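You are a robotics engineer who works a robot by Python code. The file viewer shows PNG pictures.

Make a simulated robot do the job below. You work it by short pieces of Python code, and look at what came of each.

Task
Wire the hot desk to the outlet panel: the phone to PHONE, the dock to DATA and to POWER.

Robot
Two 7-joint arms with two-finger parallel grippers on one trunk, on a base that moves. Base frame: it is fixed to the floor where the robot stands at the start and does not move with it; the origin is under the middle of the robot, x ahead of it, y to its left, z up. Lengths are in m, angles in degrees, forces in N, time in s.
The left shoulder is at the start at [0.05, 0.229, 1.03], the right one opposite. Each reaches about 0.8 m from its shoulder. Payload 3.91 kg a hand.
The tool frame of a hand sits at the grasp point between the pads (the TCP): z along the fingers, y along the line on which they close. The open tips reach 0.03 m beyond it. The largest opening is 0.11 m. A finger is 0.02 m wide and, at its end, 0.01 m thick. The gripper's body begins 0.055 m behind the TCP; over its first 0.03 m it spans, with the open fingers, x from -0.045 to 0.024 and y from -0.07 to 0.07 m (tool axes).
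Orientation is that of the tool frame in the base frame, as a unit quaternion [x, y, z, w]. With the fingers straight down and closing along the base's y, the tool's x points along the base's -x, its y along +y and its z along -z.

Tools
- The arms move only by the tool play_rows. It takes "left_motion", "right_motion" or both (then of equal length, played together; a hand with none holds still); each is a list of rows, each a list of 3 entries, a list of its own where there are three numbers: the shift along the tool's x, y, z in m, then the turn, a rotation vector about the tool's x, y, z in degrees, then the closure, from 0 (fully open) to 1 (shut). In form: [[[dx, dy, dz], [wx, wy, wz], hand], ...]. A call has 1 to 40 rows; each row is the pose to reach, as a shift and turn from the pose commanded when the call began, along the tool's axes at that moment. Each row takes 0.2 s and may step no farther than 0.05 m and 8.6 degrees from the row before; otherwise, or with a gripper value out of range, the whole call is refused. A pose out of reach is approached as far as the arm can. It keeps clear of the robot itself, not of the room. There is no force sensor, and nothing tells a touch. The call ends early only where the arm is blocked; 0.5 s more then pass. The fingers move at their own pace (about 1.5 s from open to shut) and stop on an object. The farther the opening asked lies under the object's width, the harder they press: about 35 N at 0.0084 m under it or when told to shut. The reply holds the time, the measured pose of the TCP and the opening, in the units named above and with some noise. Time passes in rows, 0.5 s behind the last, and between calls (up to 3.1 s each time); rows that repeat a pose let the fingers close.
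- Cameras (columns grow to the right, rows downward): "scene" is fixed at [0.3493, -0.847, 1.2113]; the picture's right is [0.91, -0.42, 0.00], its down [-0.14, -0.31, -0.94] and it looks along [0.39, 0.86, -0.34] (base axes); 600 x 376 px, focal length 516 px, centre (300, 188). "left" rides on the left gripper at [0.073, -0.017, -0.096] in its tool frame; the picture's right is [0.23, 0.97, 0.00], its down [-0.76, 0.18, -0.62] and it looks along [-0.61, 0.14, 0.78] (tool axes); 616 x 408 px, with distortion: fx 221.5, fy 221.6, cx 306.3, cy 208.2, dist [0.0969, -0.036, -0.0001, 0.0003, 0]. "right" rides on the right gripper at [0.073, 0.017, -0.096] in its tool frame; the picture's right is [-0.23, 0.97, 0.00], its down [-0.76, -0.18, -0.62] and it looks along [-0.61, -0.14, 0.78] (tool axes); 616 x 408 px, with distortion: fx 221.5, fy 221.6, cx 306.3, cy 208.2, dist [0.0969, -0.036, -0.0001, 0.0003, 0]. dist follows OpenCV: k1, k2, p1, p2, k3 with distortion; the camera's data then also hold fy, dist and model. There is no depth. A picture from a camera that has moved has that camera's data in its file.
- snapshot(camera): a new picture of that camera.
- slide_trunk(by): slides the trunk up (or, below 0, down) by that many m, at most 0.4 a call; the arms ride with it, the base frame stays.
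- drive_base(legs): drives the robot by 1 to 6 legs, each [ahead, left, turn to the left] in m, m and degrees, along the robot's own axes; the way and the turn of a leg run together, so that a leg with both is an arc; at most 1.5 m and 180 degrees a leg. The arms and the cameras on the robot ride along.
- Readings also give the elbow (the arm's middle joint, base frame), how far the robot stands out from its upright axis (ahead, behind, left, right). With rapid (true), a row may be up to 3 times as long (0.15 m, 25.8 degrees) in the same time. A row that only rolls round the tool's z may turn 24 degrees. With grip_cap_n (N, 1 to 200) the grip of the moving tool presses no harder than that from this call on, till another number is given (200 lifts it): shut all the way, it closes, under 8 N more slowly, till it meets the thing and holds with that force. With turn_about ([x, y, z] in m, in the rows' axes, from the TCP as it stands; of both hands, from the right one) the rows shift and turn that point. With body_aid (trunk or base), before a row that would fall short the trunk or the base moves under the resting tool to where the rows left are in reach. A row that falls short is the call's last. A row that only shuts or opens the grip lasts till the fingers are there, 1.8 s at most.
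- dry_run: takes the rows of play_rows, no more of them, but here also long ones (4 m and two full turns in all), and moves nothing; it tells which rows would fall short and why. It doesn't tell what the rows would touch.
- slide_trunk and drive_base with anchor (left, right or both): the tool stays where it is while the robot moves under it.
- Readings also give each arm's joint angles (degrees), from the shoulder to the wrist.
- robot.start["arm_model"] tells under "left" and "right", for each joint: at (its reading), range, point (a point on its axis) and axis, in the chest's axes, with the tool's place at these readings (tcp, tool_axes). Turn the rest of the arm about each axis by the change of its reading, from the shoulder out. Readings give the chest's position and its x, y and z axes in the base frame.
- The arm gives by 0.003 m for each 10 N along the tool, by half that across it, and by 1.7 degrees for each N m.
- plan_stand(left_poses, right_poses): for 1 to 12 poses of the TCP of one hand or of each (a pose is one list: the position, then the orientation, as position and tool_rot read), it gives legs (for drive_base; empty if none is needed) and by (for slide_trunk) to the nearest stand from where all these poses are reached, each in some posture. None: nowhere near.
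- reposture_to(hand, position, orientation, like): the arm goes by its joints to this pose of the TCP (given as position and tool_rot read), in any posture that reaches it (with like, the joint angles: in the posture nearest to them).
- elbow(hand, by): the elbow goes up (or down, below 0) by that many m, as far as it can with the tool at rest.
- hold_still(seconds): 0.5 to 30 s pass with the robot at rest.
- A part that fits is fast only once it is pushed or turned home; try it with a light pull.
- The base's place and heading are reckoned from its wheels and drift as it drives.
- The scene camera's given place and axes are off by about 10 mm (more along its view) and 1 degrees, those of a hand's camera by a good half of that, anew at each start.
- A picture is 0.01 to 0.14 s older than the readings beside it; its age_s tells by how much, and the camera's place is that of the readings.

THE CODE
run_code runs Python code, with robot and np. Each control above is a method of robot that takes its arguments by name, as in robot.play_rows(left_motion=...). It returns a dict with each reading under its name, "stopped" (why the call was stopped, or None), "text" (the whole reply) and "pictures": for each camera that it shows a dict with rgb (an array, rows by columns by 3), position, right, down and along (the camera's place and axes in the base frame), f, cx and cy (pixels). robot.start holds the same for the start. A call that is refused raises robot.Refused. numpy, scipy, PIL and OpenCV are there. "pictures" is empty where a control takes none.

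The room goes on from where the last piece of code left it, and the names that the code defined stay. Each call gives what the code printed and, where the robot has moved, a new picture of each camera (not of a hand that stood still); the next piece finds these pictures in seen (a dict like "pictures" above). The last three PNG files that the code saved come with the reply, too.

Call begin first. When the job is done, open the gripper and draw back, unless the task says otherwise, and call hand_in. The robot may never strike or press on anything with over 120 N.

Request:
begin()

```text
The code runs in /workdir/runs/start0.
time_s: 0.0
left_position: [0.4184, 0.2372, 1.0717]
left_tool_rot: [0.0, 1.0, -0.001, 0.0]
left_grip_width: 0.11
left_joint angles: [115.1, 48.0, -80.4, 96.7, -68.2, 115.2, -124.8]
left_elbow: [0.2501, 0.4459, 1.1279]
right_position: [0.3307, -0.1207, 1.1347]
right_tool_rot: [0.001, 1.0, 0.001, 0.0]
right_grip_width: 0.1102
right_joint angles: [124.2, 32.9, -74.2, 100.3, -52.0, 115.2, -99.6]
right_elbow: [0.2726, -0.3803, 1.1882]
trunk travel left (down, up): [-0.25, 0.253]
robot x, y, heading: [0.0033, -0.0002, -0.1]
stands out: [0.466, 0.295, 0.513, 0.447]
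chest position: [0.0009, -0.0003, 1.0301]
chest axes: [[1.0, 0.0, 0.0], [0.0, 1.0, 0.0], [0.0, 0.0, 1.0]]
at 0 s; pictures: scene, right, left
```

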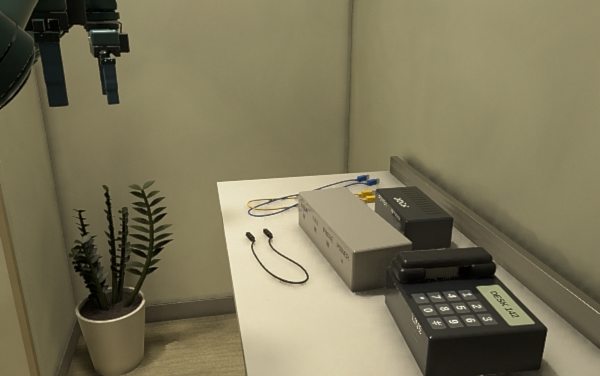

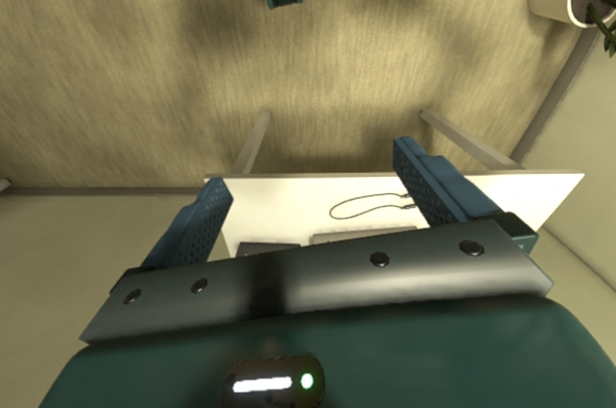

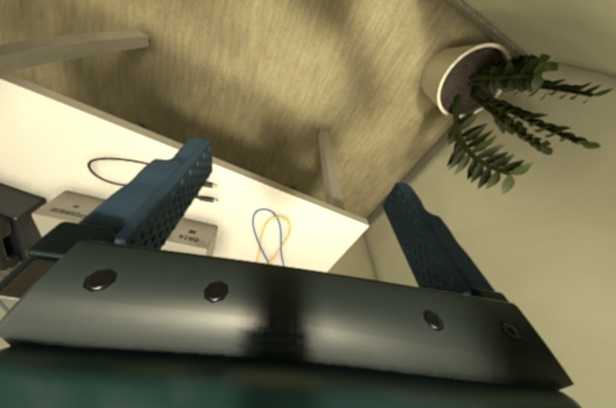

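```python
from PIL import Image
import cv2, json
s=robot.start
print(s.keys())
for k,v in s['pictures'].items():
    print(k,{a:b for a,b in v.items() if a!='rgb'})
print(s['arm_model'])
im=Image.fromarray(s['pictures']['scene']['rgb'])
im.crop((200,140,600,376)).resize((1600,944),Image.LANCZOS).save('a.png')
```

```text
dict_keys(['stopped', 'text', 'time_s', 'left_position', 'left_tool_rot', 'left_grip_width', 'left_joint angles', 'left_elbow', 'right_position', 'right_tool_rot', 'right_grip_width', 'right_joint angles', 'right_elbow', 'trunk travel left (down, up)', 'robot x, y, heading', 'stands out', 'chest position', 'chest axes', 'pictures', 'arm_model'])
scene {'position': array([ 0.3493, -0.847 ,  1.2113]), 'right': array([ 0.9096, -0.4155,  0.    ]), 'down': array([-0.1401, -0.3066, -0.9415]), 'along': array([ 0.3912,  0.8563, -0.3371]), 'f': 516.5, 'cx': 300.0, 'cy': 188.0, 'age_s': 0.041}
right {'position': array([ 0.2575, -0.1048,  1.2314]), 'right': array([0.2276, 0.9737, 0.0026]), 'down': array([ 0.7611, -0.1796,  0.6233]), 'along': array([ 0.6074, -0.14  , -0.782 ]), 'f': 221.5, 'cx': 306.3, 'cy': 208.2, 'fy': 221.6, 'dist': array([ 0.0969, -0.036 , -0.0001,  0.0003,  0.    ]), 'model': 'radial', 'age_s': 0.028}
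left {'position': array([0.3459, 0.2204, 1.167 ]), 'right': array([-2.285e-01,  9.735e-01,  5.000e-04]), 'down': array([0.7615, 0.1784, 0.623 ]), 'along': array([ 0.6065,  0.1427, -0.7821]), 'f': 221.5, 'cx': 306.3, 'cy': 208.2, 'fy': 221.6, 'dist': array([ 0.0969, -0.036 , -0.0001,  0.0003,  0.    ]), 'model': 'radial', 'age_s': 0.03}
{'left': {'at': [115.1, 48.01, -80.39, 96.75, -68.19, 115.16, -124.85], 'range': [[-66.0, 170.0], [-23.0, 147.0], [-147.0, 147.0], [2.0, 144.0], [-164.0, 164.0], [-115.0, 115.0], [-172.0, 172.0]], 'point': [[0.05, 0.1646, 0.0], [0.05, 0.229, 0.0], [0.1063, 0.2981, 0.0264], [0.2497, 0.4462, 0.0972], [0.3128, 0.3882, 0.1448], [0.4183, 0.2367, 0.2316], [0.4183, 0.2367, 0.1766]], 'axis': [[0.0, -1.0, 0.0], [-0.4242, 0.0, 0.9056], [-0.6058, -0.7433, -0.2838], [0.5307, -0.1117, -0.8402], [-0.5175, 0.7423, -0.4256], [0.8204, 0.5719, -0.0001], [-0.0001, 0.0004, 1.0]], 'slides': [False, False, False, False, False, False, False], 'tcp': [0.4184, 0.2367, 0.0416], 'tool_axes': [[-1.0, -0.0006, -0.0001], [-0.0006, 1.0, -0.0004], [0.0001, -0.0004, -1.0]]}, 'right': {'at': [124.17, 32.92, -74.16, 100.29, -52.0, 115.16, -99.56], 'range': [[-66.0, 170.0], [-23.0, 147.0], [-147.0, 147.0], [2.0, 144.0], [-164.0, 164.0], [-115.0, 115.0], [-172.0, 172.0]], 'point': [[0.05, -0.1646, 0.0], [0.05, -0.229, 0.0], [0.1146, -0.2795, 0.0439], [0.2709, -0.3813, 0.1566], [0.3, -0.3035, 0.2087], [0.3308, -0.1216, 0.2958], [0.3308, -0.1215, 0.2408]], 'axis': [[0.0, -1.0, 0.0], [0.5617, 0.0, -0.8273], [0.6945, -0.5435, 0.4715], [-0.6631, -0.2292, 0.7126], [0.1507, 0.8916, 0.427], [-0.986, 0.1667, 0.0], [0.0003, 0.0019, -1.0]], 'slides': [False, False, False, False, False, False, False], 'tcp': [0.3308, -0.1213, 0.1058], 'tool_axes': [[-1.0, 0.0005, -0.0003], [0.0005, 1.0,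 0.0019], [0.0003, 0.0019, -1.0]]}}
at 0 s; pictures: a.png
```

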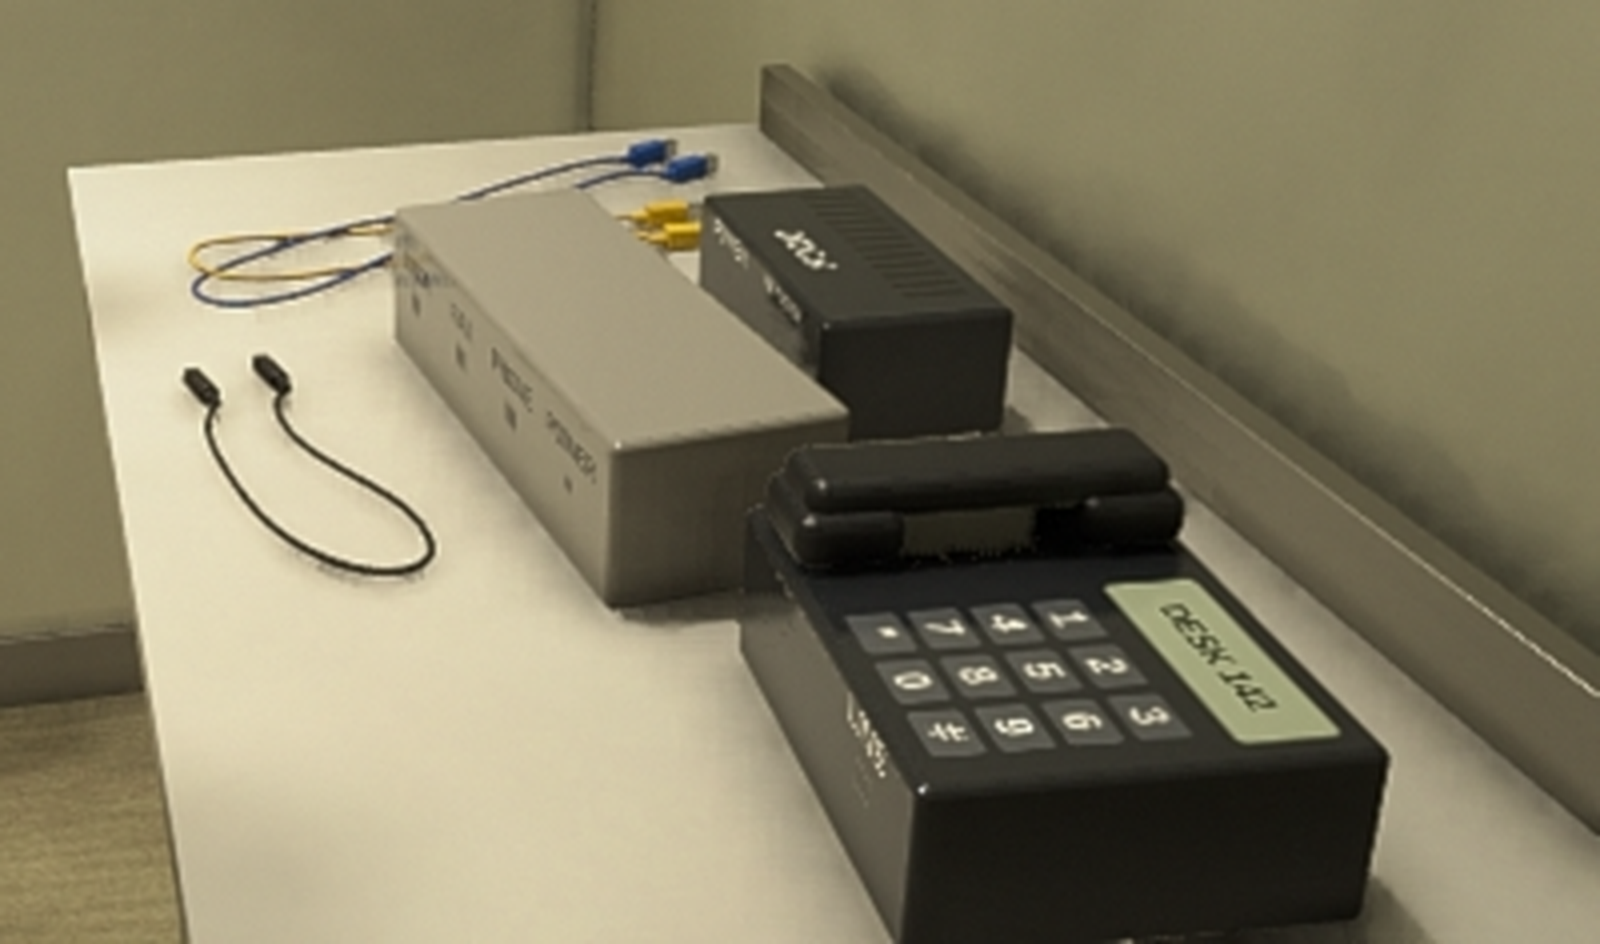

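```python
from scipy.spatial.transform import Rotation as Rot
from scipy.optimize import least_squares
np.set_printoptions(precision=4,suppress=True)
def KD(p):
    K=np.array([[p['f'],0,p['cx']],[0,p.get('fy',p['f']),p['cy']],[0,0,1.]])
    D=np.array(p.get('dist',np.zeros(5)),float)
    return K,D
def Rc(p): return np.array([p['right'],p['down'],p['along']]).T
def ray(p,uv):
    K,D=KD(p)
    n=cv2.undistortPointsIter(np.array([[uv]],float),K,D,None,None,(3,100,1e-9))[0,0]
    d=Rc(p)@np.array([n[0],n[1],1]); return np.array(p['position']),d/np.linalg.norm(d)
def proj(p,X):
    K,D=KD(p); X=np.atleast_2d(X)
    Y=(X-p['position'])@Rc(p)
    return cv2.projectPoints(Y.astype(float),np.zeros(3),np.zeros(3),K,D)[0][:,0]
def onplane(p,uv,val,ax=2):
    o,d=ray(p,uv); return o+d*(val-o[ax])/d[ax]
def tri(obs):
    A=np.zeros((3,3));b=np.zeros(3);rs=[]
    for p,uv in obs:
        o,d=ray(p,uv);M=np.eye(3)-np.outer(d,d);A+=M;b+=M@o;rs.append((M,o))
    X=np.linalg.solve(A,b)
    return X,[round(float(np.linalg.norm(M@(X-o))),4) for M,o in rs]
P0=s['pictures']
print(tri([(P0['scene'],(217,182)),(P0['right'],(584,174)),(P0['left'],(369,224))]))
print(tri([(P0['scene'],(250,236)),(P0['right'],(409,196)),(P0['left'],(208,185))]))
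for nm,uv in dict(corner=(217,182),edge=(246,375),back=(390,171),pan_near=(352,291),pan_far=(299,225),dockR=(450,247),phone=(385,302),b1=(362,178),b2=(372,182),y1=(367,193),y2=(370,199),k1=(250,236),k2=(268,233)).items():
    print(nm,onplane(P0['scene'],uv,0.75))
```

```text
(array([0.6927, 0.4711, 0.7436]), [0.0083, 0.0064, 0.0048])
(array([0.6526, 0.0762, 0.757 ]), [0.0059, 0.0043, 0.0026])
corner [0.6982 0.4636 0.75  ]
edge [ 0.5163 -0.3103  0.75  ]
back [1.1846 0.3495 0.75  ]
pan_near [ 0.7491 -0.1849  0.75  ]
pan_far [0.7819 0.1053 0.75  ]
dockR [ 1.0126 -0.1202  0.75  ]
phone [ 0.781  -0.2373  0.75  ]
b1 [1.0771 0.3282 0.75  ]
b2 [1.0842 0.2872 0.75  ]
y1 [1.0259 0.2182 0.75  ]
y2 [1.0099 0.1778 0.75  ]
k1 [0.6645 0.0961 0.75  ]
k2 [0.7044 0.0944 0.75  ]
at 0 s; pictures: none, as the robot has not moved
```

```python
last=dict(s)
cmd={h:(np.array(s[h+'_position']),Rot.from_quat(s[h+'_tool_rot'])) for h in('left','right')}
grip={'left':0.0,'right':0.0}
def upd(r):
    global last
    last={**last,**{k:v for k,v in r.items()}}
    return r
def meas(h,r=None):
    r=r or last
    return np.array(r[h+'_position']),Rot.from_quat(r[h+'_tool_rot'])
def sync(*hs):
    for h in hs or ('left','right'): cmd[h]=meas(h)
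RD=Rot.from_quat([0,1,0,0])
def ori(yaw=0,pitch=0,roll=0):
    # yaw about base z; pitch>0: fingers swing toward heading; roll about heading axis
    return Rot.from_euler('z',yaw,degrees=True)*Rot.from_euler('x',roll,degrees=True)*Rot.from_euler('y',-pitch,degrees=True)*RD
def mkrows(h,wps,step=0.03,astep=6,g=None):
    p0,R0=cmd[h]; rows=[]; p,R=p0,R0; gg=grip[h] if g is None else g
    for wp in wps:
        q=np.array(wp[0],float); Q=wp[1] if len(wp)>1 and wp[1] is not None else R
        dv=(R.inv()*Q).as_rotvec()
        n=max(1,int(np.ceil(np.linalg.norm(q-p)/step-1e-9)),int(np.ceil(np.degrees(np.linalg.norm(dv))/astep-1e-9)))
        for i in range(1,n+1):
            pi=p+(q-p)*i/n; Ri=R*Rot.from_rotvec(dv*i/n)
            rows.append([list(map(float,R0.inv().apply(pi-p0))),list(map(float,(R0.inv()*Ri).as_rotvec(degrees=True))),float(gg)])
        p,R=q,Q
    return rows,(p,R)
def status(h):
    p,R=meas(h); c,C=cmd[h]
    print(h,'t',last['time_s'],'pos',p,'err mm',((p-c)*1000).round(1),'rot err',(R*C.inv()).as_rotvec(degrees=True).round(1),'w',last[h+'_grip_width'],'J',last[h+'_joint angles'])
def go(h,wps,step=0.03,astep=6,g=None,quiet=False,**kw):
    rows,end=mkrows(h,wps,step,astep,g)
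    assert len(rows)<=40,len(rows)
    r=upd(robot.play_rows(**{h+'_motion':rows},**kw))
    if g is not None: grip[h]=g
    cmd[h]=end
    if r['stopped']:
        print('STOPPED',r['stopped']); print(r['text']); status(h); sync(h)
    elif not quiet: status(h)
    return r
def dry(h,wps,step=0.04,astep=8):
    rows,end=mkrows(h,wps,step,astep)
    return robot.dry_run(**{h+'_motion':rows})['text']
def snap(c):
    r=robot.snapshot(camera=c); return r['pictures'][c]
def show(p,name,box=None,sc=2,flip=False,marks=None,gamma=1.0,grid=0):
    a=p['rgb'] if isinstance(p,dict) else p
    if gamma!=1: a=(255*(a/255.)**gamma).astype(np.uint8)
    H,W=a.shape[:2]
    if box is None: box=(0,0,W,H)
    x0,y0,x1,y1=[int(v) for v in box]
    x0=max(0,x0);y0=max(0,y0);x1=min(W,x1);y1=min(H,y1)
    b=cv2.resize(np.ascontiguousarray(a[y0:y1,x0:x1]),None,fx=sc,fy=sc,interpolation=cv2.INTER_CUBIC)
    h,w=b.shape[:2]
    if flip: b=np.ascontiguousarray(b[::-1,::-1])
    def T(u,v):
        x=(u-x0+.5)*sc-.5;y=(v-y0+.5)*sc-.5
        if flip: x=w-1-x;y=h-1-y
        return int(round(x)),int(round(y))
    if grid:
        for u in range((x0//grid+1)*grid,x1,grid):
            x,_=T(u,y0);cv2.line(b,(x,0),(x,8),(255,0,0),1);cv2.line(b,(x,h-8),(x,h),(255,0,0),1);cv2.putText(b,str(u),(x-12,20),0,0.4,(255,0,0),1)
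            for v in range((y0//grid+1)*grid,y1,grid):
                cv2.circle(b,T(u,v),1,(255,0,0),-1)
        for v in range((y0//grid+1)*grid,y1,grid):
            _,y=T(x0,v);cv2.line(b,(0,y),(8,y),(255,0,0),1);cv2.putText(b,str(v),(10,y+4),0,0.4,(255,0,0),1)
    if marks is not None:
        for m in marks: cv2.drawMarker(b,T(*m),(0,255,0),cv2.MARKER_CROSS,9,1)
    Image.fromarray(b).save(name)
    return b
r=go('right',[((0.45,-0.12,1.13),ori(-13,20))])
print(r['text'])
r=go('left',[((0.55,0.22,1.10),ori(-13,20))])
```

```text
right t 1.4 pos [ 0.4497 -0.1213  1.1297] err mm [-0.3 -1.3 -0.3] rot err [-0.3 -0.   0.1] w 0.1102 J [134.0, 28.9, -96.0, 91.4, -70.6, 99.5, -105.9]
time_s: 1.4
left_position: [0.4183, 0.237, 1.0717]
left_tool_rot: [0.0, 1.0, -0.001, 0.0]
left_grip_width: 0.11
left_joint angles: [115.1, 48.0, -80.4, 96.8, -68.2, 115.1, -124.8]
left_elbow: [0.2501, 0.4459, 1.1279]
right_position: [0.4497, -0.1213, 1.1297]
right_tool_rot: [0.11, 0.979, -0.022, 0.173]
right_grip_width: 0.1102
right_joint angles: [134.0, 28.9, -96.0, 91.4, -70.6, 99.5, -105.9]
right_elbow: [0.254, -0.3626, 1.225]
right joints allow a turn about the tool's z of: [300.0, -70.0]
trunk travel left (down, up): [-0.25, 0.253]
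robot x, y, heading: [0.0033, -0.0002, -0.1]
stands out: [0.483, 0.295, 0.513, 0.425]
chest position: [0.0008, -0.0004, 1.0303]
chest axes: [[1.0, 0.0, 0.0001], [0.0, 1.0, 0.0001], [-0.0001, -0.0001, 1.0]]
left t 2.9 pos [0.55   0.2187 1.1004] err mm [ 0.  -1.3  0.4] rot err [-0.1  0.2 -0.1] w 0.11 J [119.7, 38.2, -90.2, 76.5, -79.8, 95.1, -153.2]
at 3 s; pictures: scene, right, left
```

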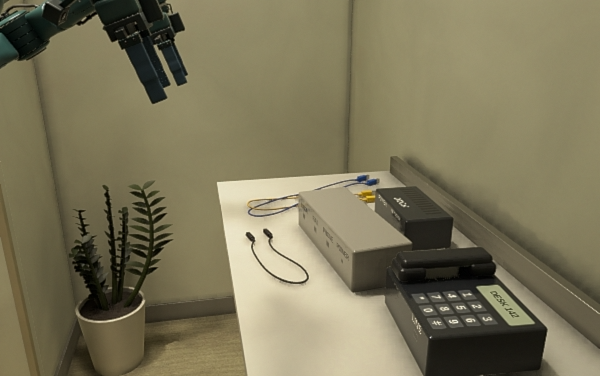

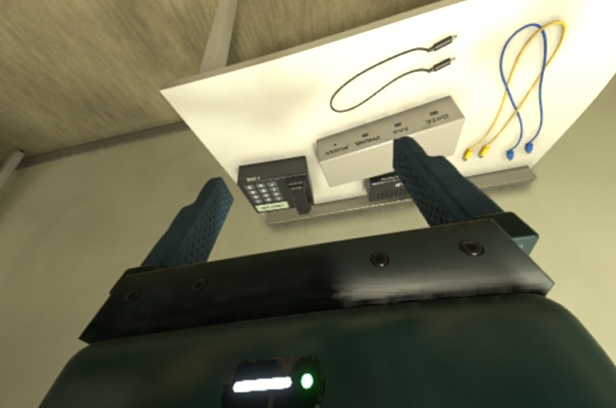

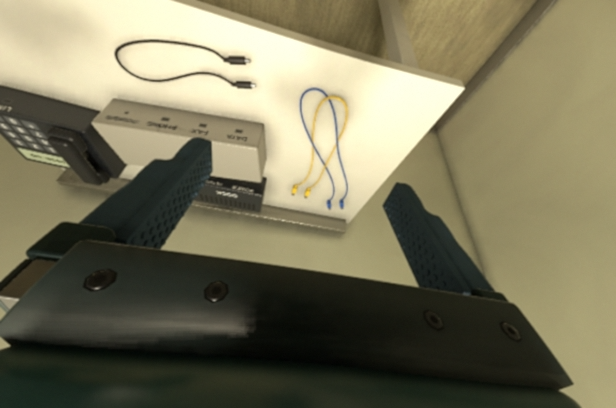

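```python
P1=dict(seen)
show(P1['right'],'a.png',(220,0,600,240),4,True,grid=20)
show(P1['left'],'b.png',(0,0,400,250),4,True,grid=20);
```

```text
at 3 s; pictures: a.png, b.png
```

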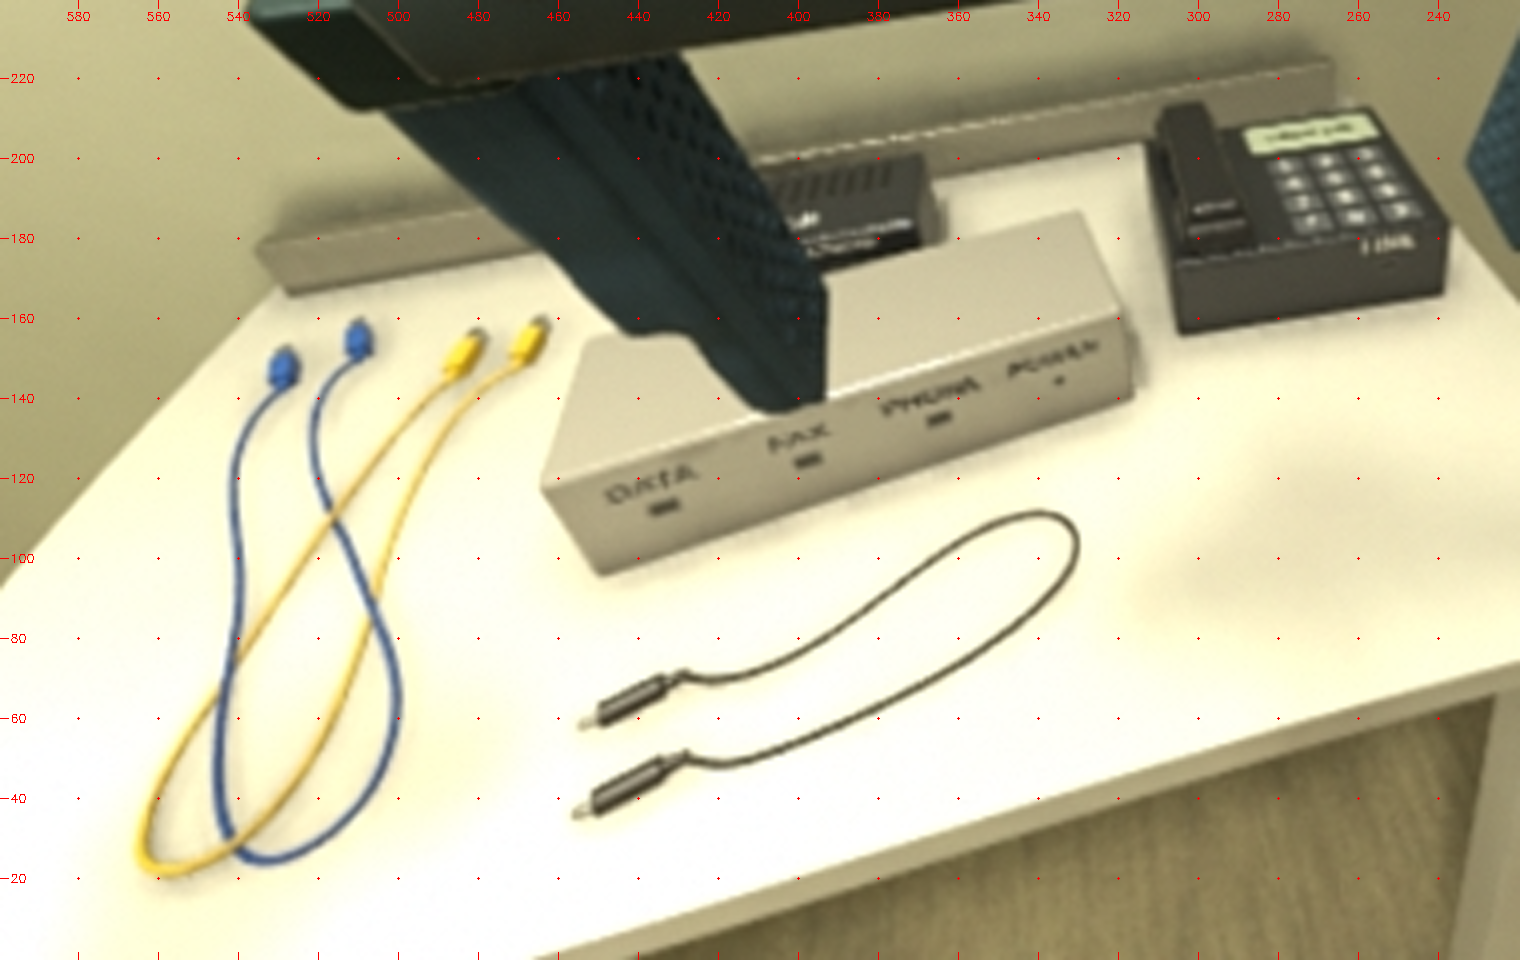

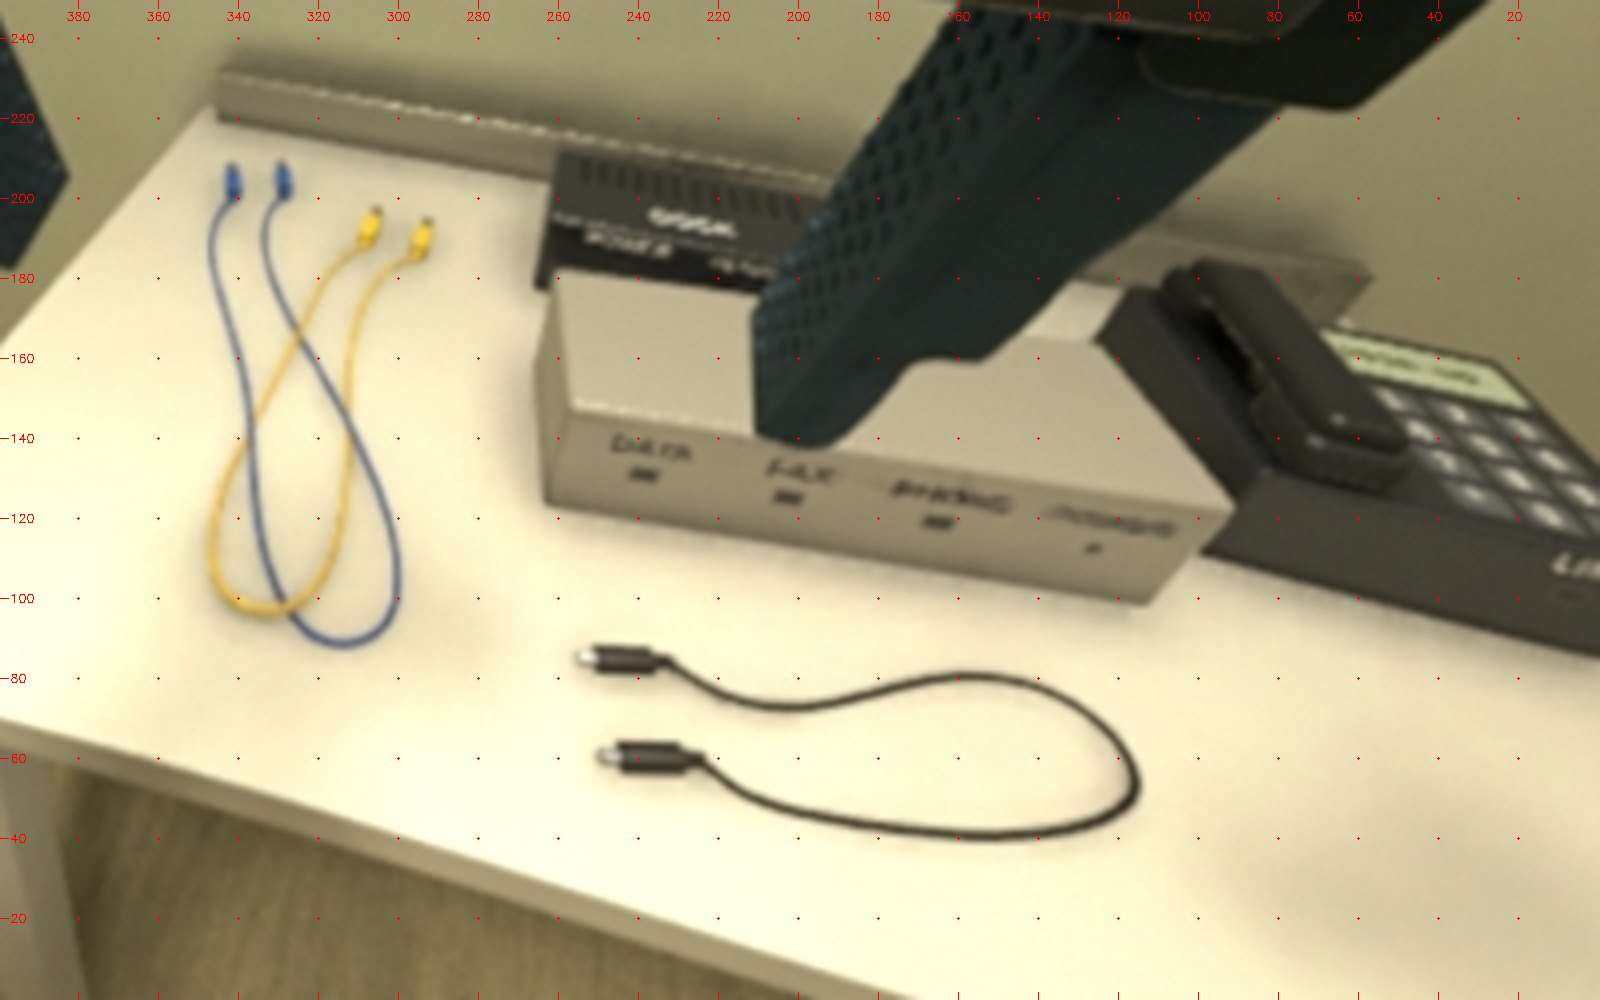

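```python
R1,L1,S1=P1['right'],P1['left'],P1['scene']
pts=dict(
 DATA=[(R1,(433.5,113)),(L1,(238.5,131))],
 FAX=[(R1,(397.7,124.5)),(L1,(202.5,125.3))],
 PHONE=[(R1,(365,135)),(L1,(165,119)),(S1,(327.5,243.7))],
 POWER=[(R1,(334.5,144.3)),(L1,(126.3,112.5)),(S1,(341.7,261))],
 pFLb=[(R1,(449.5,95.5)),(L1,(263,124))],
 pFLt=[(R1,(464,117.5)),(L1,(256.5,148))],
 pFRb=[(R1,(316,140.5)),(L1,(113,98.5))],
 pFRt=[(R1,(318,162)),(L1,(91.5,122.5)),(S1,(352,251))],
 pBLt=[(R1,(453.5,154)),(L1,(261,182)),(S1,(346,187))],
 pBRt=[(R1,(329,187)),(S1,(412,242.5))],
 dFLt=[(L1,(261.5,195.5)),(S1,(375.5,189))],
 dFRt=[(R1,(368,185)),(S1,(405.5,220))],
 dBRt=[(R1,(369,201)),(S1,(453,217))],
 phFLb=[(R1,(304.5,155.5)),(L1,(100,111.5))],
 k1=[(R1,(443,43)),(L1,(236,60))],k2=[(R1,(441.5,64.5)),(L1,(243,84.7))],
 b1=[(R1,(528.5,147.5)),(L1,(341,204))],b2=[(R1,(510,154)),(L1,(328.5,204))],
 y1=[(R1,(484,150)),(L1,(307,192))],y2=[(R1,(467.5,153.5)),(L1,(294,190))],
 line=[(R1,(252,172)),(L1,(7,101))])
G={}
for k,v in pts.items():
    G[k],e=tri(v);print(k,G[k],e)
```

```text
DATA [0.751  0.0548 0.8019] [0.0011, 0.0011]
FAX [ 0.7412 -0.0137  0.8038] [0.001, 0.001]
PHONE [ 0.7446 -0.0874  0.7948] [0.0065, 0.0056, 0.0067]
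POWER [ 0.7355 -0.1578  0.7948] [0.0063, 0.0057, 0.0066]
pFLb [0.7598 0.0966 0.7641] [0.0017, 0.0017]
pFLt [0.7601 0.0963 0.8358] [0.0021, 0.0021]
pFRb [ 0.7201 -0.1919  0.7707] [0.0005, 0.0005]
pFRt [ 0.7307 -0.2011  0.8343] [0.005, 0.0043, 0.0055]
pBLt [0.8801 0.0854 0.8287] [0.0085, 0.0047, 0.0061]
pBRt [ 0.8449 -0.2098  0.829 ] [0.0042, 0.0042]
dFLt [0.9511 0.0669 0.8211] [0.0008, 0.0008]
dFRt [ 0.9024 -0.112   0.822 ] [0.0036, 0.0036]
dBRt [ 1.0027 -0.1276  0.8154] [0.0048, 0.0048]
phFLb [ 0.7463 -0.236   0.7767] [0.0001, 0.0001]
k1 [0.6385 0.0758 0.7695] [0.0001, 0.0001]
k2 [0.678  0.0762 0.7678] [0.0007, 0.0007]
b1 [1.0329 0.2967 0.774 ] [0.0036, 0.0036]
b2 [1.0371 0.2578 0.7742] [0.0034, 0.0034]
y1 [0.9809 0.1899 0.7733] [0.0032, 0.0032]
y2 [0.9726 0.1516 0.7742] [0.0037, 0.0037]
line [ 0.7027 -0.3655  0.8112] [0.0016, 0.0016]
at 3 s; pictures: none, as the robot has not moved
```

```python
r=upd(robot.drive_base(legs=[[0,0,-10],[0.28,0,0]]))
print(r['text']); sync()
```

```text
time_s: 5.8
left_position: [0.8605, 0.0688, 1.1007]
left_tool_rot: [0.2, 0.964, -0.033, 0.17]
left_grip_width: 0.11
left_joint angles: [119.8, 38.2, -90.3, 76.9, -80.2, 95.0, -152.9]
left_elbow: [0.6191, 0.3004, 1.1557]
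right_position: [0.7021, -0.2487, 1.1315]
right_tool_rot: [0.196, 0.965, -0.035, 0.171]
right_grip_width: 0.1102
right_joint angles: [134.0, 28.9, -96.0, 91.4, -70.7, 99.4, -105.9]
right_elbow: [0.4659, -0.4505, 1.2248]
trunk travel left (down, up): [-0.25, 0.253]
robot x, y, heading: [0.2768, -0.0507, -10.4]
stands out: [0.584, 0.295, 0.467, 0.424]
chest position: [0.2793, -0.049, 1.0306]
chest axes: [[0.9838, -0.1793, -0.0002], [0.1793, 0.9838, 0.0], [0.0002, 0.0, 1.0]]
at 6 s; pictures: scene, right, left
```

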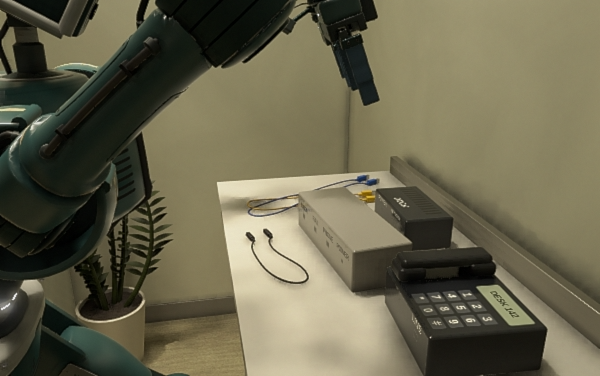

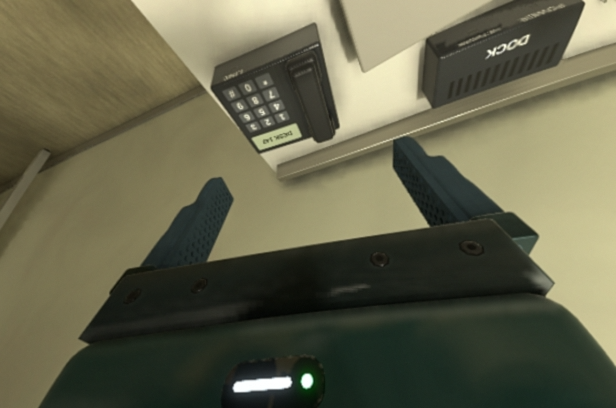

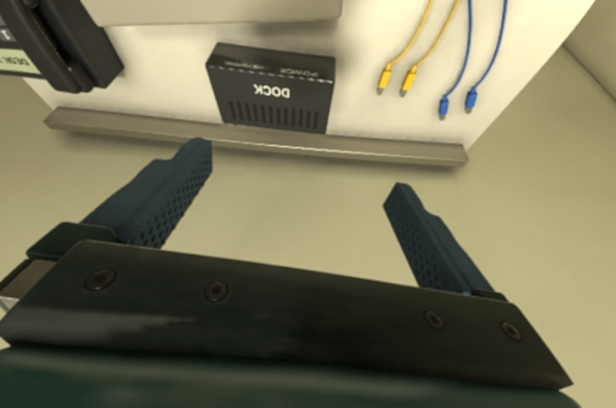

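```python
P2=dict(seen)
r=go('left',[((0.88,0.0,0.93),ori(-22,0))])
r=go('right',[((0.66,-0.34,0.90),ori(0,10))])
```

```text
left t 7.7 pos [ 0.8803 -0.0003  0.9297] err mm [ 0.3 -0.3 -0.3] rot err [ 0.1 -0.1 -0.1] w 0.11 J [102.4, 22.0, -95.9, 61.1, -79.5, 94.6, -152.7]
right t 9.9 pos [ 0.6608 -0.3396  0.8987] err mm [ 0.8  0.4 -1.3] rot err [ 0.1  0.1 -0.1] w 0.1102 J [113.0, 55.9, -106.1, 118.0, -84.8, 80.4, -129.3]
at 10 s; pictures: scene, right, left
```

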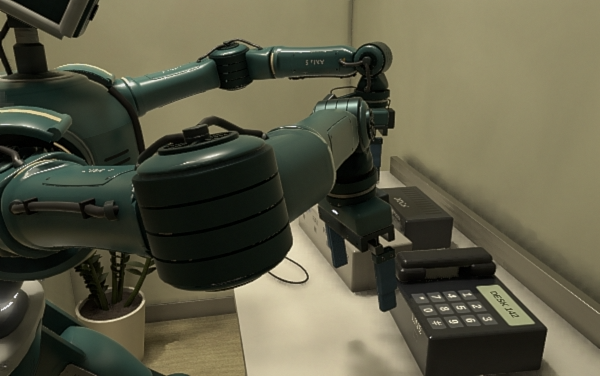

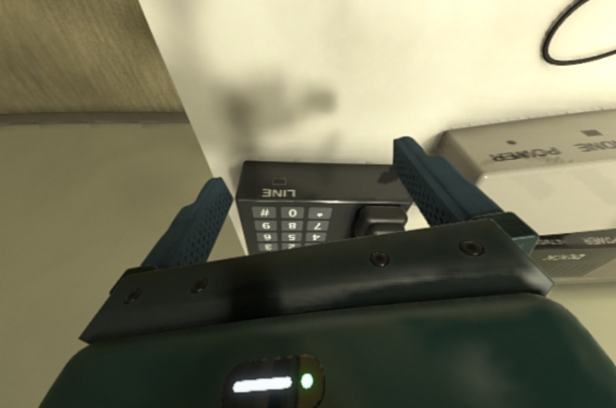

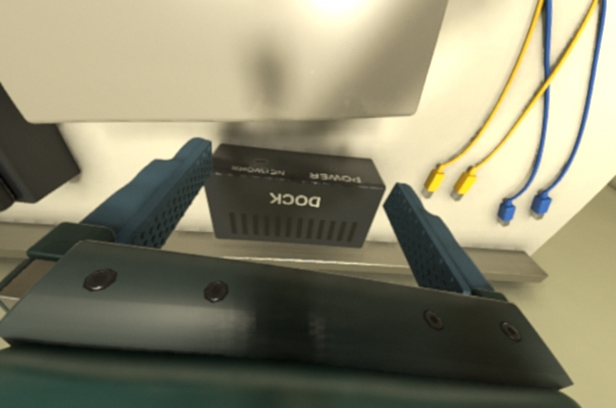

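```python
P3=dict(seen)
show(P3['left'],'a.png',(190,100,430,260),6,True,grid=20,gamma=0.6)
show(P3['right'],'b.png',(220,120,420,260),6,True,grid=20,gamma=0.6)
show(P3['left'],'c.png',(400,130,580,250),8,True,grid=20);
```

```text
at 10 s; pictures: a.png, b.png, c.png
```

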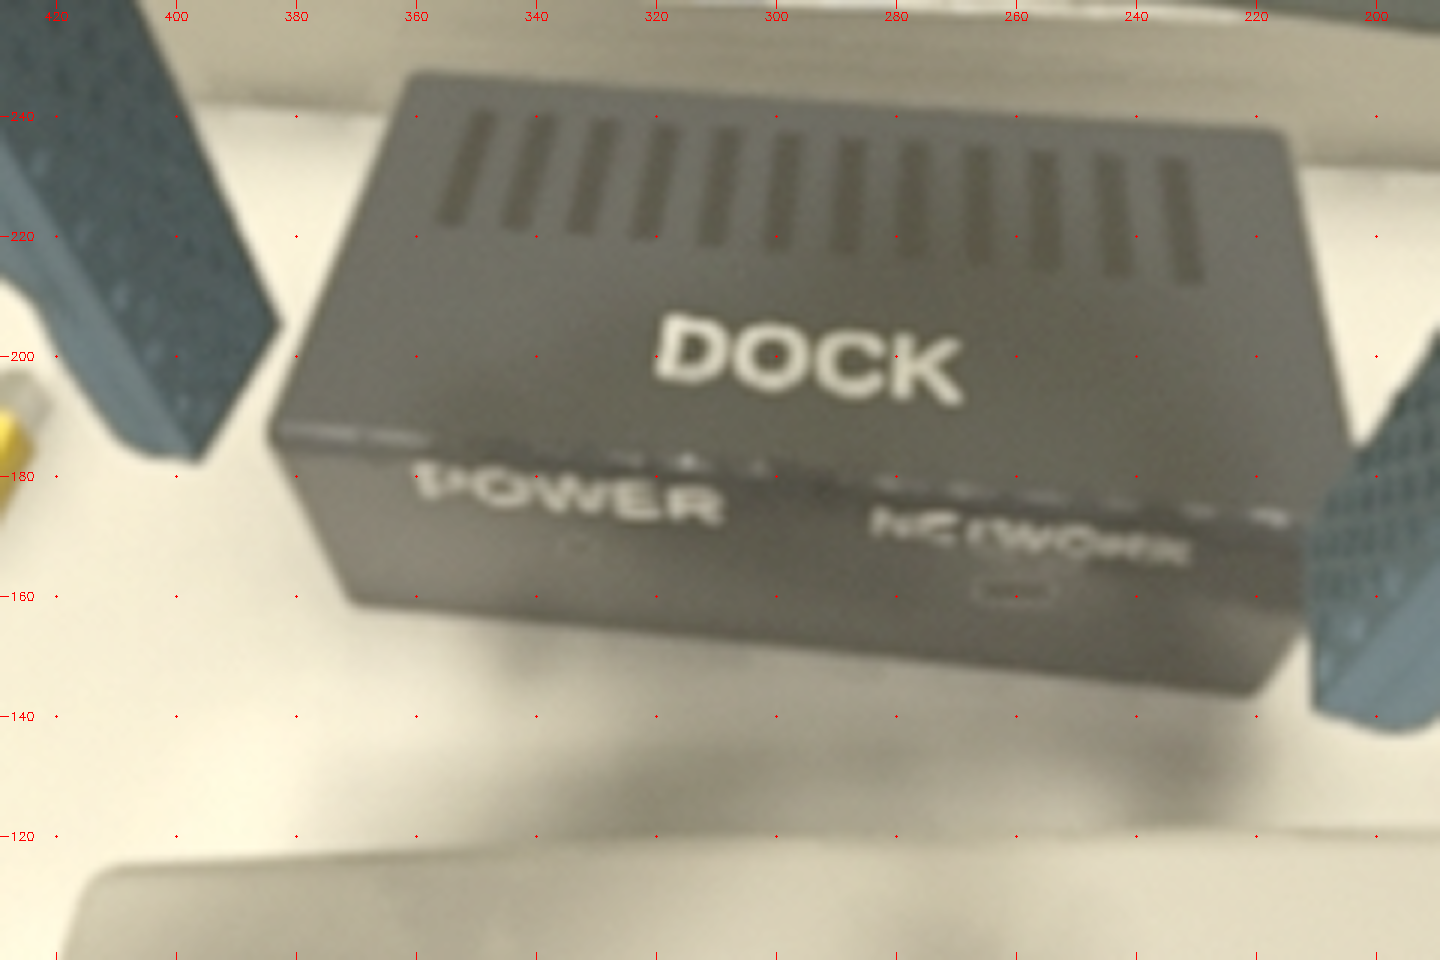

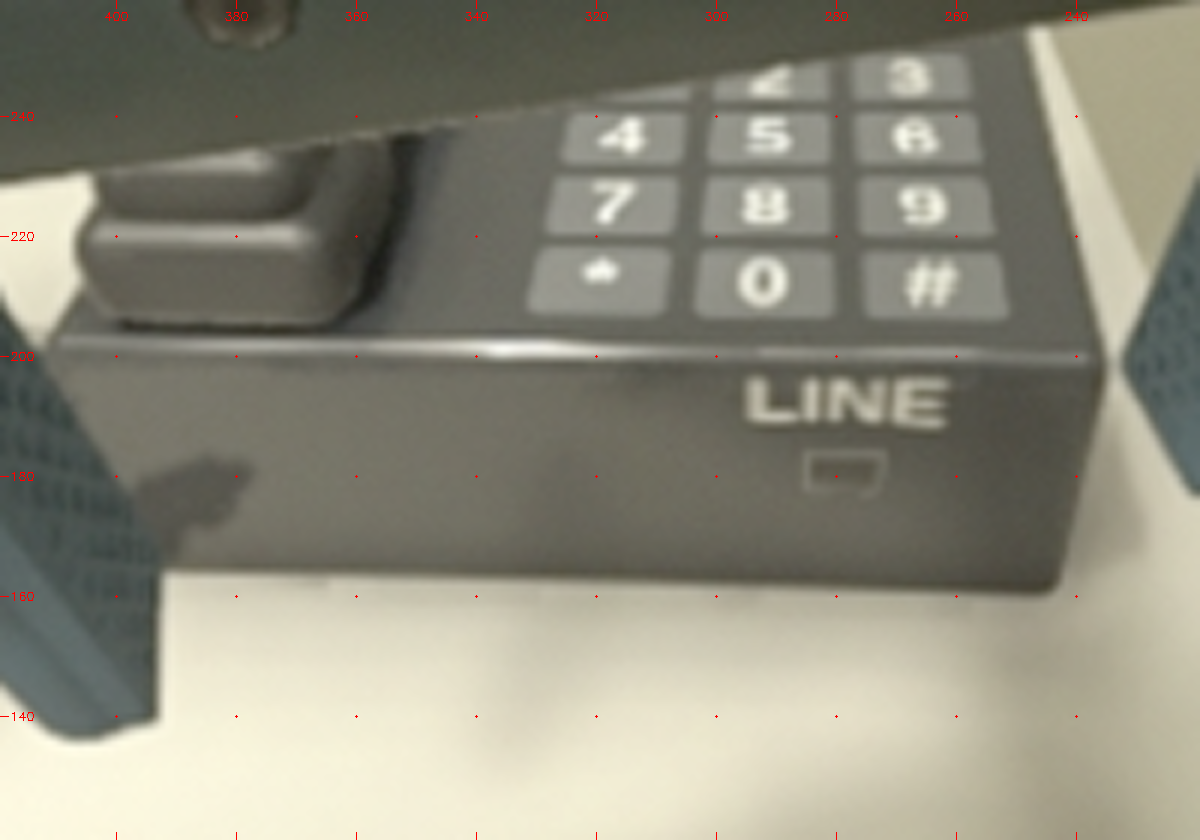

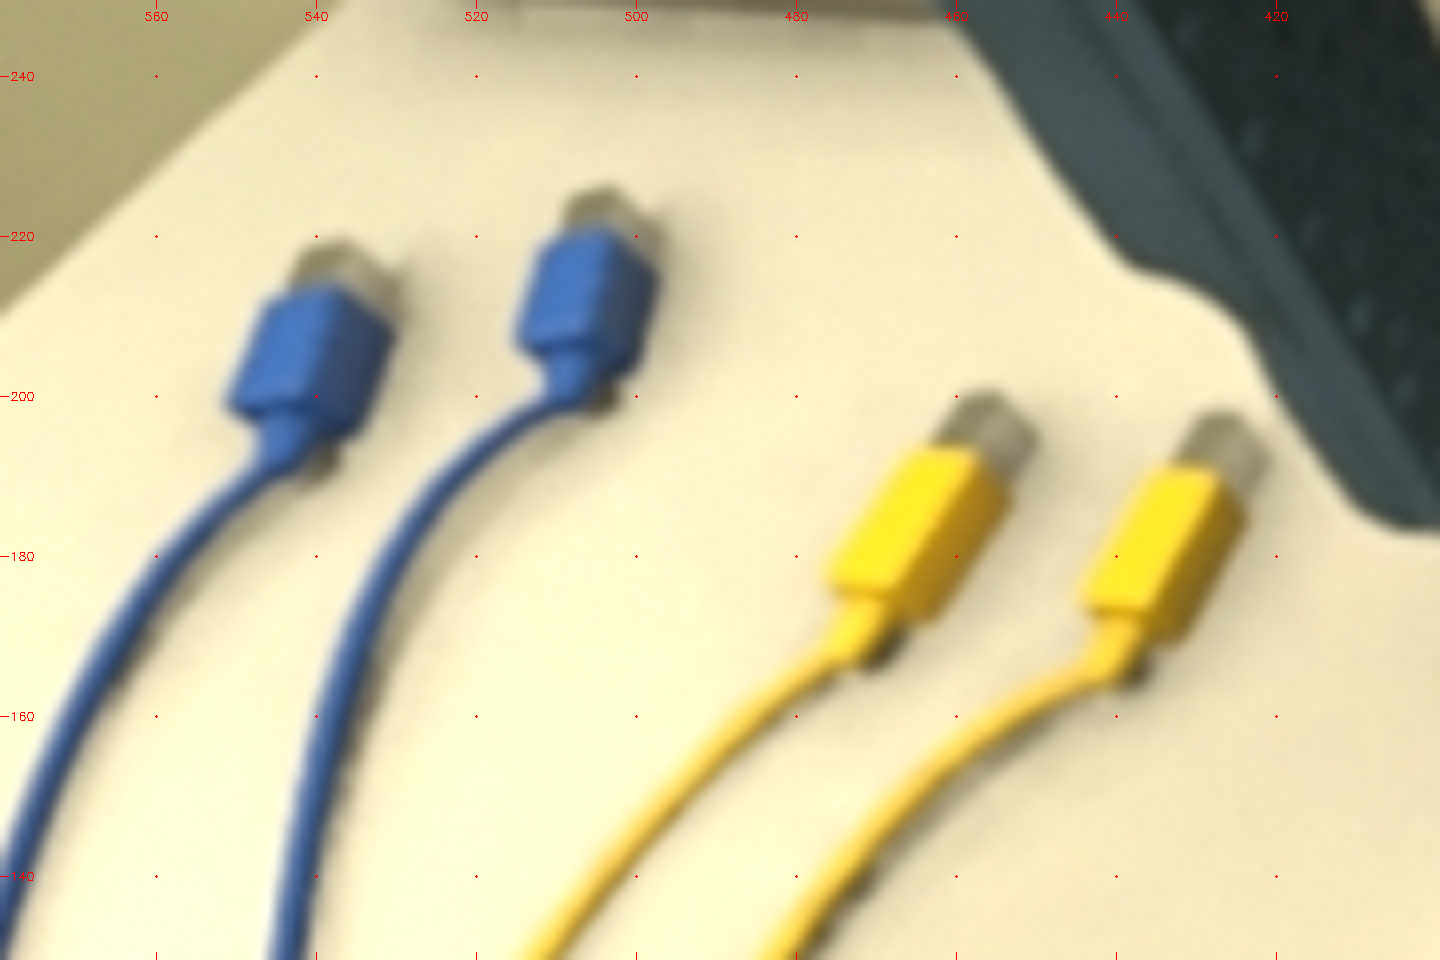

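```python
import pickle, time
views=[]
def grab(h,tag='',n=1,hold=0.5):
    if hold: upd(robot.hold_still(seconds=hold))
    ims=[];ps=[];qs=[]
    for i in range(n):
        r=robot.snapshot(camera=h);p=r['pictures'][h];ims.append(p['rgb'].astype(float));ps.append(p)
    p=dict(ps[-1]);p['rgb']=np.clip(np.mean(ims,0).round(),0,255).astype(np.uint8)
    for k in('position','right','down','along'): p[k]=np.mean([q[k] for q in ps],0)
    p['hand']=h;p['tag']=tag;p['r']={k:v for k,v in r.items() if k!='pictures'}
    p['all']=[{k:q[k] for k in('position','right','down','along')} for q in ps]
    views.append(p);return p
t=time.time()
p=grab('left','t',4)
print(time.time()-t)
print(p['r'])
for q in p['all']: print(q)
```

```text
4.870742321014404
{'stopped': None, 'text': 'taken', 'taken': ''}
{'position': array([0.8079, 0.0109, 1.0251]), 'right': array([0.1543, 0.988 , 0.0017]), 'down': array([ 0.7716, -0.1215,  0.6244]), 'along': array([ 0.617 , -0.0951, -0.7812])}
{'position': array([0.8079, 0.0109, 1.0251]), 'right': array([0.1543, 0.988 , 0.0017]), 'down': array([ 0.7716, -0.1215,  0.6244]), 'along': array([ 0.617 , -0.0951, -0.7812])}
{'position': array([0.8079, 0.0109, 1.0251]), 'right': array([0.1543, 0.988 , 0.0017]), 'down': array([ 0.7716, -0.1215,  0.6244]), 'along': array([ 0.617 , -0.0951, -0.7812])}
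{'position': array([0.8079, 0.0109, 1.0251]), 'right': array([0.1543, 0.988 , 0.0017]), 'down': array([ 0.7716, -0.1215,  0.6244]), 'along': array([ 0.617 , -0.0951, -0.7812])}
at 10 s; pictures: scene
```

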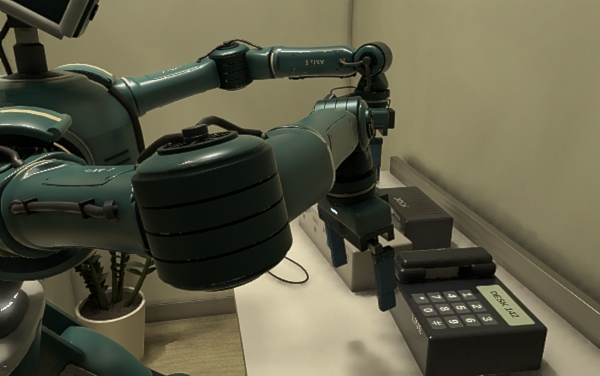

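```python
ps=[];A=[]
for i in range(6):
    r=upd(robot.hold_still(seconds=0.5));p=snap('left');ps.append(p)
    tp,tR=meas('left')
    print(r['left_position'],r['left_tool_rot'],p['position'],p['along'],tR.inv().apply(p['position']-tp), r['robot x, y, heading'])
q=snap('left')
print(np.std(ps[0]['rgb'].astype(float)-ps[1]['rgb']),np.std(q['rgb'].astype(float)-ps[-1]['rgb']))
print(repr(p['position'].tolist()),p['along'].tolist())
```

```text
[0.8814, -0.0011, 0.9296] [0.192, 0.981, 0.001, 0.002] [0.8079 0.0109 1.0251] [ 0.617  -0.0952 -0.7812] [ 0.0723 -0.0163 -0.0958] [0.2773, -0.0508, -10.4]
[0.8814, -0.001, 0.9295] [0.192, 0.981, 0.001, 0.002] [0.8079 0.0109 1.025 ] [ 0.617  -0.0951 -0.7812] [ 0.0722 -0.0164 -0.0958] [0.2773, -0.0508, -10.4]
[0.8814, -0.001, 0.9296] [0.192, 0.981, 0.001, 0.002] [0.8079 0.0109 1.0251] [ 0.617  -0.0951 -0.7812] [ 0.0722 -0.0164 -0.0958] [0.2773, -0.0508, -10.4]
[0.8814, -0.001, 0.9296] [0.192, 0.981, 0.001, 0.002] [0.8079 0.0109 1.0251] [ 0.617  -0.0951 -0.7812] [ 0.0722 -0.0164 -0.0958] [0.2773, -0.0508, -10.4]
[0.8814, -0.001, 0.9296] [0.192, 0.981, 0.001, 0.002] [0.8079 0.0109 1.0251] [ 0.617  -0.0951 -0.7812] [ 0.0722 -0.0164 -0.0958] [0.2773, -0.0508, -10.4]
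[0.8814, -0.001, 0.9296] [0.192, 0.981, 0.001, 0.002] [0.8079 0.0109 1.0251] [ 0.617  -0.0951 -0.7812] [ 0.0722 -0.0164 -0.0958] [0.2773, -0.0508, -10.4]
4.642356836323035 5.293746877755345
[0.8079, 0.0109, 1.0251] [0.617, -0.0951, -0.7812]
at 13 s; pictures: scene
```

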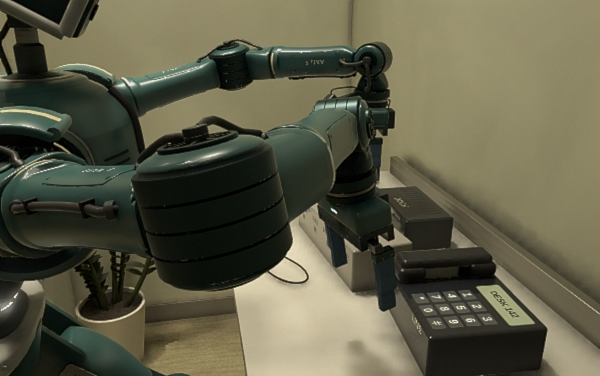

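```python
views=[]
def grab(h,tag='',n=3,hold=0.5):
    if hold: upd(robot.hold_still(seconds=hold))
    ims=[]
    for i in range(n):
        p=snap(h);ims.append(p['rgb'].astype(np.float32))
    p=dict(p);p['f32']=np.mean(ims,0);p['rgb']=np.clip(p['f32'].round(),0,255).astype(np.uint8)
    p['hand']=h;p['tag']=tag;p['tp'],p['tR']=meas(h);p['w']=last[h+'_grip_width'];p['J']=last[h+'_joint angles'];p['id']=len(views)
    views.append(p);return p
go('right',[((0.60,-0.42,0.98),ori(0,10))])
grab('left','c0')
poses=[((0.84,0.0,0.92),ori(-22,10)),((0.84,0.08,0.93),ori(-55,10)),((0.82,-0.04,0.94),ori(5,5)),((0.80,0.02,1.02),ori(-20,-5,15)),((0.78,0.0,0.95),ori(-25,10,-20)),((0.72,0.0,0.93),ori(-20,5)),((0.69,0.05,0.89),ori(-45,20)),((0.67,-0.06,0.89),ori(-5,20))]
for p_,R_ in poses:
    t=dry('left',[(p_,R_)])
    print(t[:200])
    r=go('left',[(p_,R_)])
    if r['stopped']: break
    grab('left','c')
def montage(ps,name,cols=3,sc=1,crop=(0,0,616,300)):
    ims=[cv2.resize(np.ascontiguousarray(p['rgb'][crop[1]:crop[3],crop[0]:crop[2]][::-1,::-1]),None,fx=sc,fy=sc,interpolation=cv2.INTER_CUBIC) for p in ps]
    for i,p in zip(ims,ps): cv2.putText(i,str(p.get('id','')),(5,20),0,0.7,(255,0,0),2)
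    while len(ims)%cols: ims.append(np.zeros_like(ims[0]))
    Image.fromarray(np.vstack([np.hstack(ims[i:i+cols]) for i in range(0,len(ims),cols)])).save(name)
montage(views,'a.png')
```

```text
right t 14.9 pos [ 0.5972 -0.4193  0.9798] err mm [-2.8  0.7 -0.2] rot err [ 0.1  0.1 -0.1] w 0.1102 J [124.1, 73.1, -101.1, 120.4, -76.4, 95.6, -142.4]
every row is in reach
left t 16.2 pos [0.8411 0.001  0.9209] err mm [1.1 1.  0.9] rot err [-0.2 -0.1  0. ] w 0.11 J [104.4, 33.2, -97.4, 86.4, -84.8, 83.4, -138.7]
left hand would fall short: row 5 (row 5: joint 7 at its end (1 is at the shoulder); short by 0.015 m and 6.0 degrees; another posture of the arm reaches the last pose; with body_aid the robot looks f
left t 18.2 pos [0.8382 0.0637 0.9271] err mm [ -1.8 -16.3  -2.9] rot err [ 0.1 -0.3  6.4] w 0.11 J [93.9, 43.7, -80.0, 89.4, -88.9, 92.6, -172.3]
every row is in reach
left t 21.4 pos [ 0.8337 -0.0579  0.9384] err mm [ 13.7 -17.9  -1.6] rot err [ 0.2 -0.2  6.3] w 0.11 J [97.5, 19.7, -83.3, 74.0, -90.8, 99.7, -104.2]
every row is in reach
left t 23.3 pos [0.8058 0.0004 1.019 ] err mm [  5.8 -19.6  -1. ] rot err [-0.1  0.1  6. ] w 0.11 J [114.9, 19.4, -98.6, 70.9, -74.5, 111.9, -133.4]
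every row is in reach
left t 25.5 pos [ 0.7891 -0.0216  0.9488] err mm [  9.1 -21.6  -1.2] rot err [-0.3 -0.   6.2] w 0.11 J [103.7, 41.8, -91.7, 96.8, -72.7, 74.6, -131.8]
every row is in reach
left t 27.2 pos [ 0.7315 -0.0266  0.9276] err mm [ 11.5 -26.6  -2.4] rot err [ 0.1 -0.4  6.6] w 0.11 J [109.9, 32.8, -98.2, 105.5, -78.2, 86.5, -111.7]
every row is in reach
left t 29.0 pos [0.6952 0.0185 0.8883] err mm [  5.2 -31.5  -1.7] rot err [-0.  -0.3  6.2] w 0.11 J [105.6, 51.3, -99.4, 129.5, -96.4, 73.2, -128.7]
every row is in reach
left t 31.3 pos [ 0.6858 -0.093   0.8885] err mm [ 15.8 -33.   -1.5] rot err [ 0.3 -0.   6.6] w 0.11 J [106.3, 19.2, -99.0, 114.1, -96.7, 86.3, -73.2]
at 32 s; pictures: scene, right, left, a.png
```

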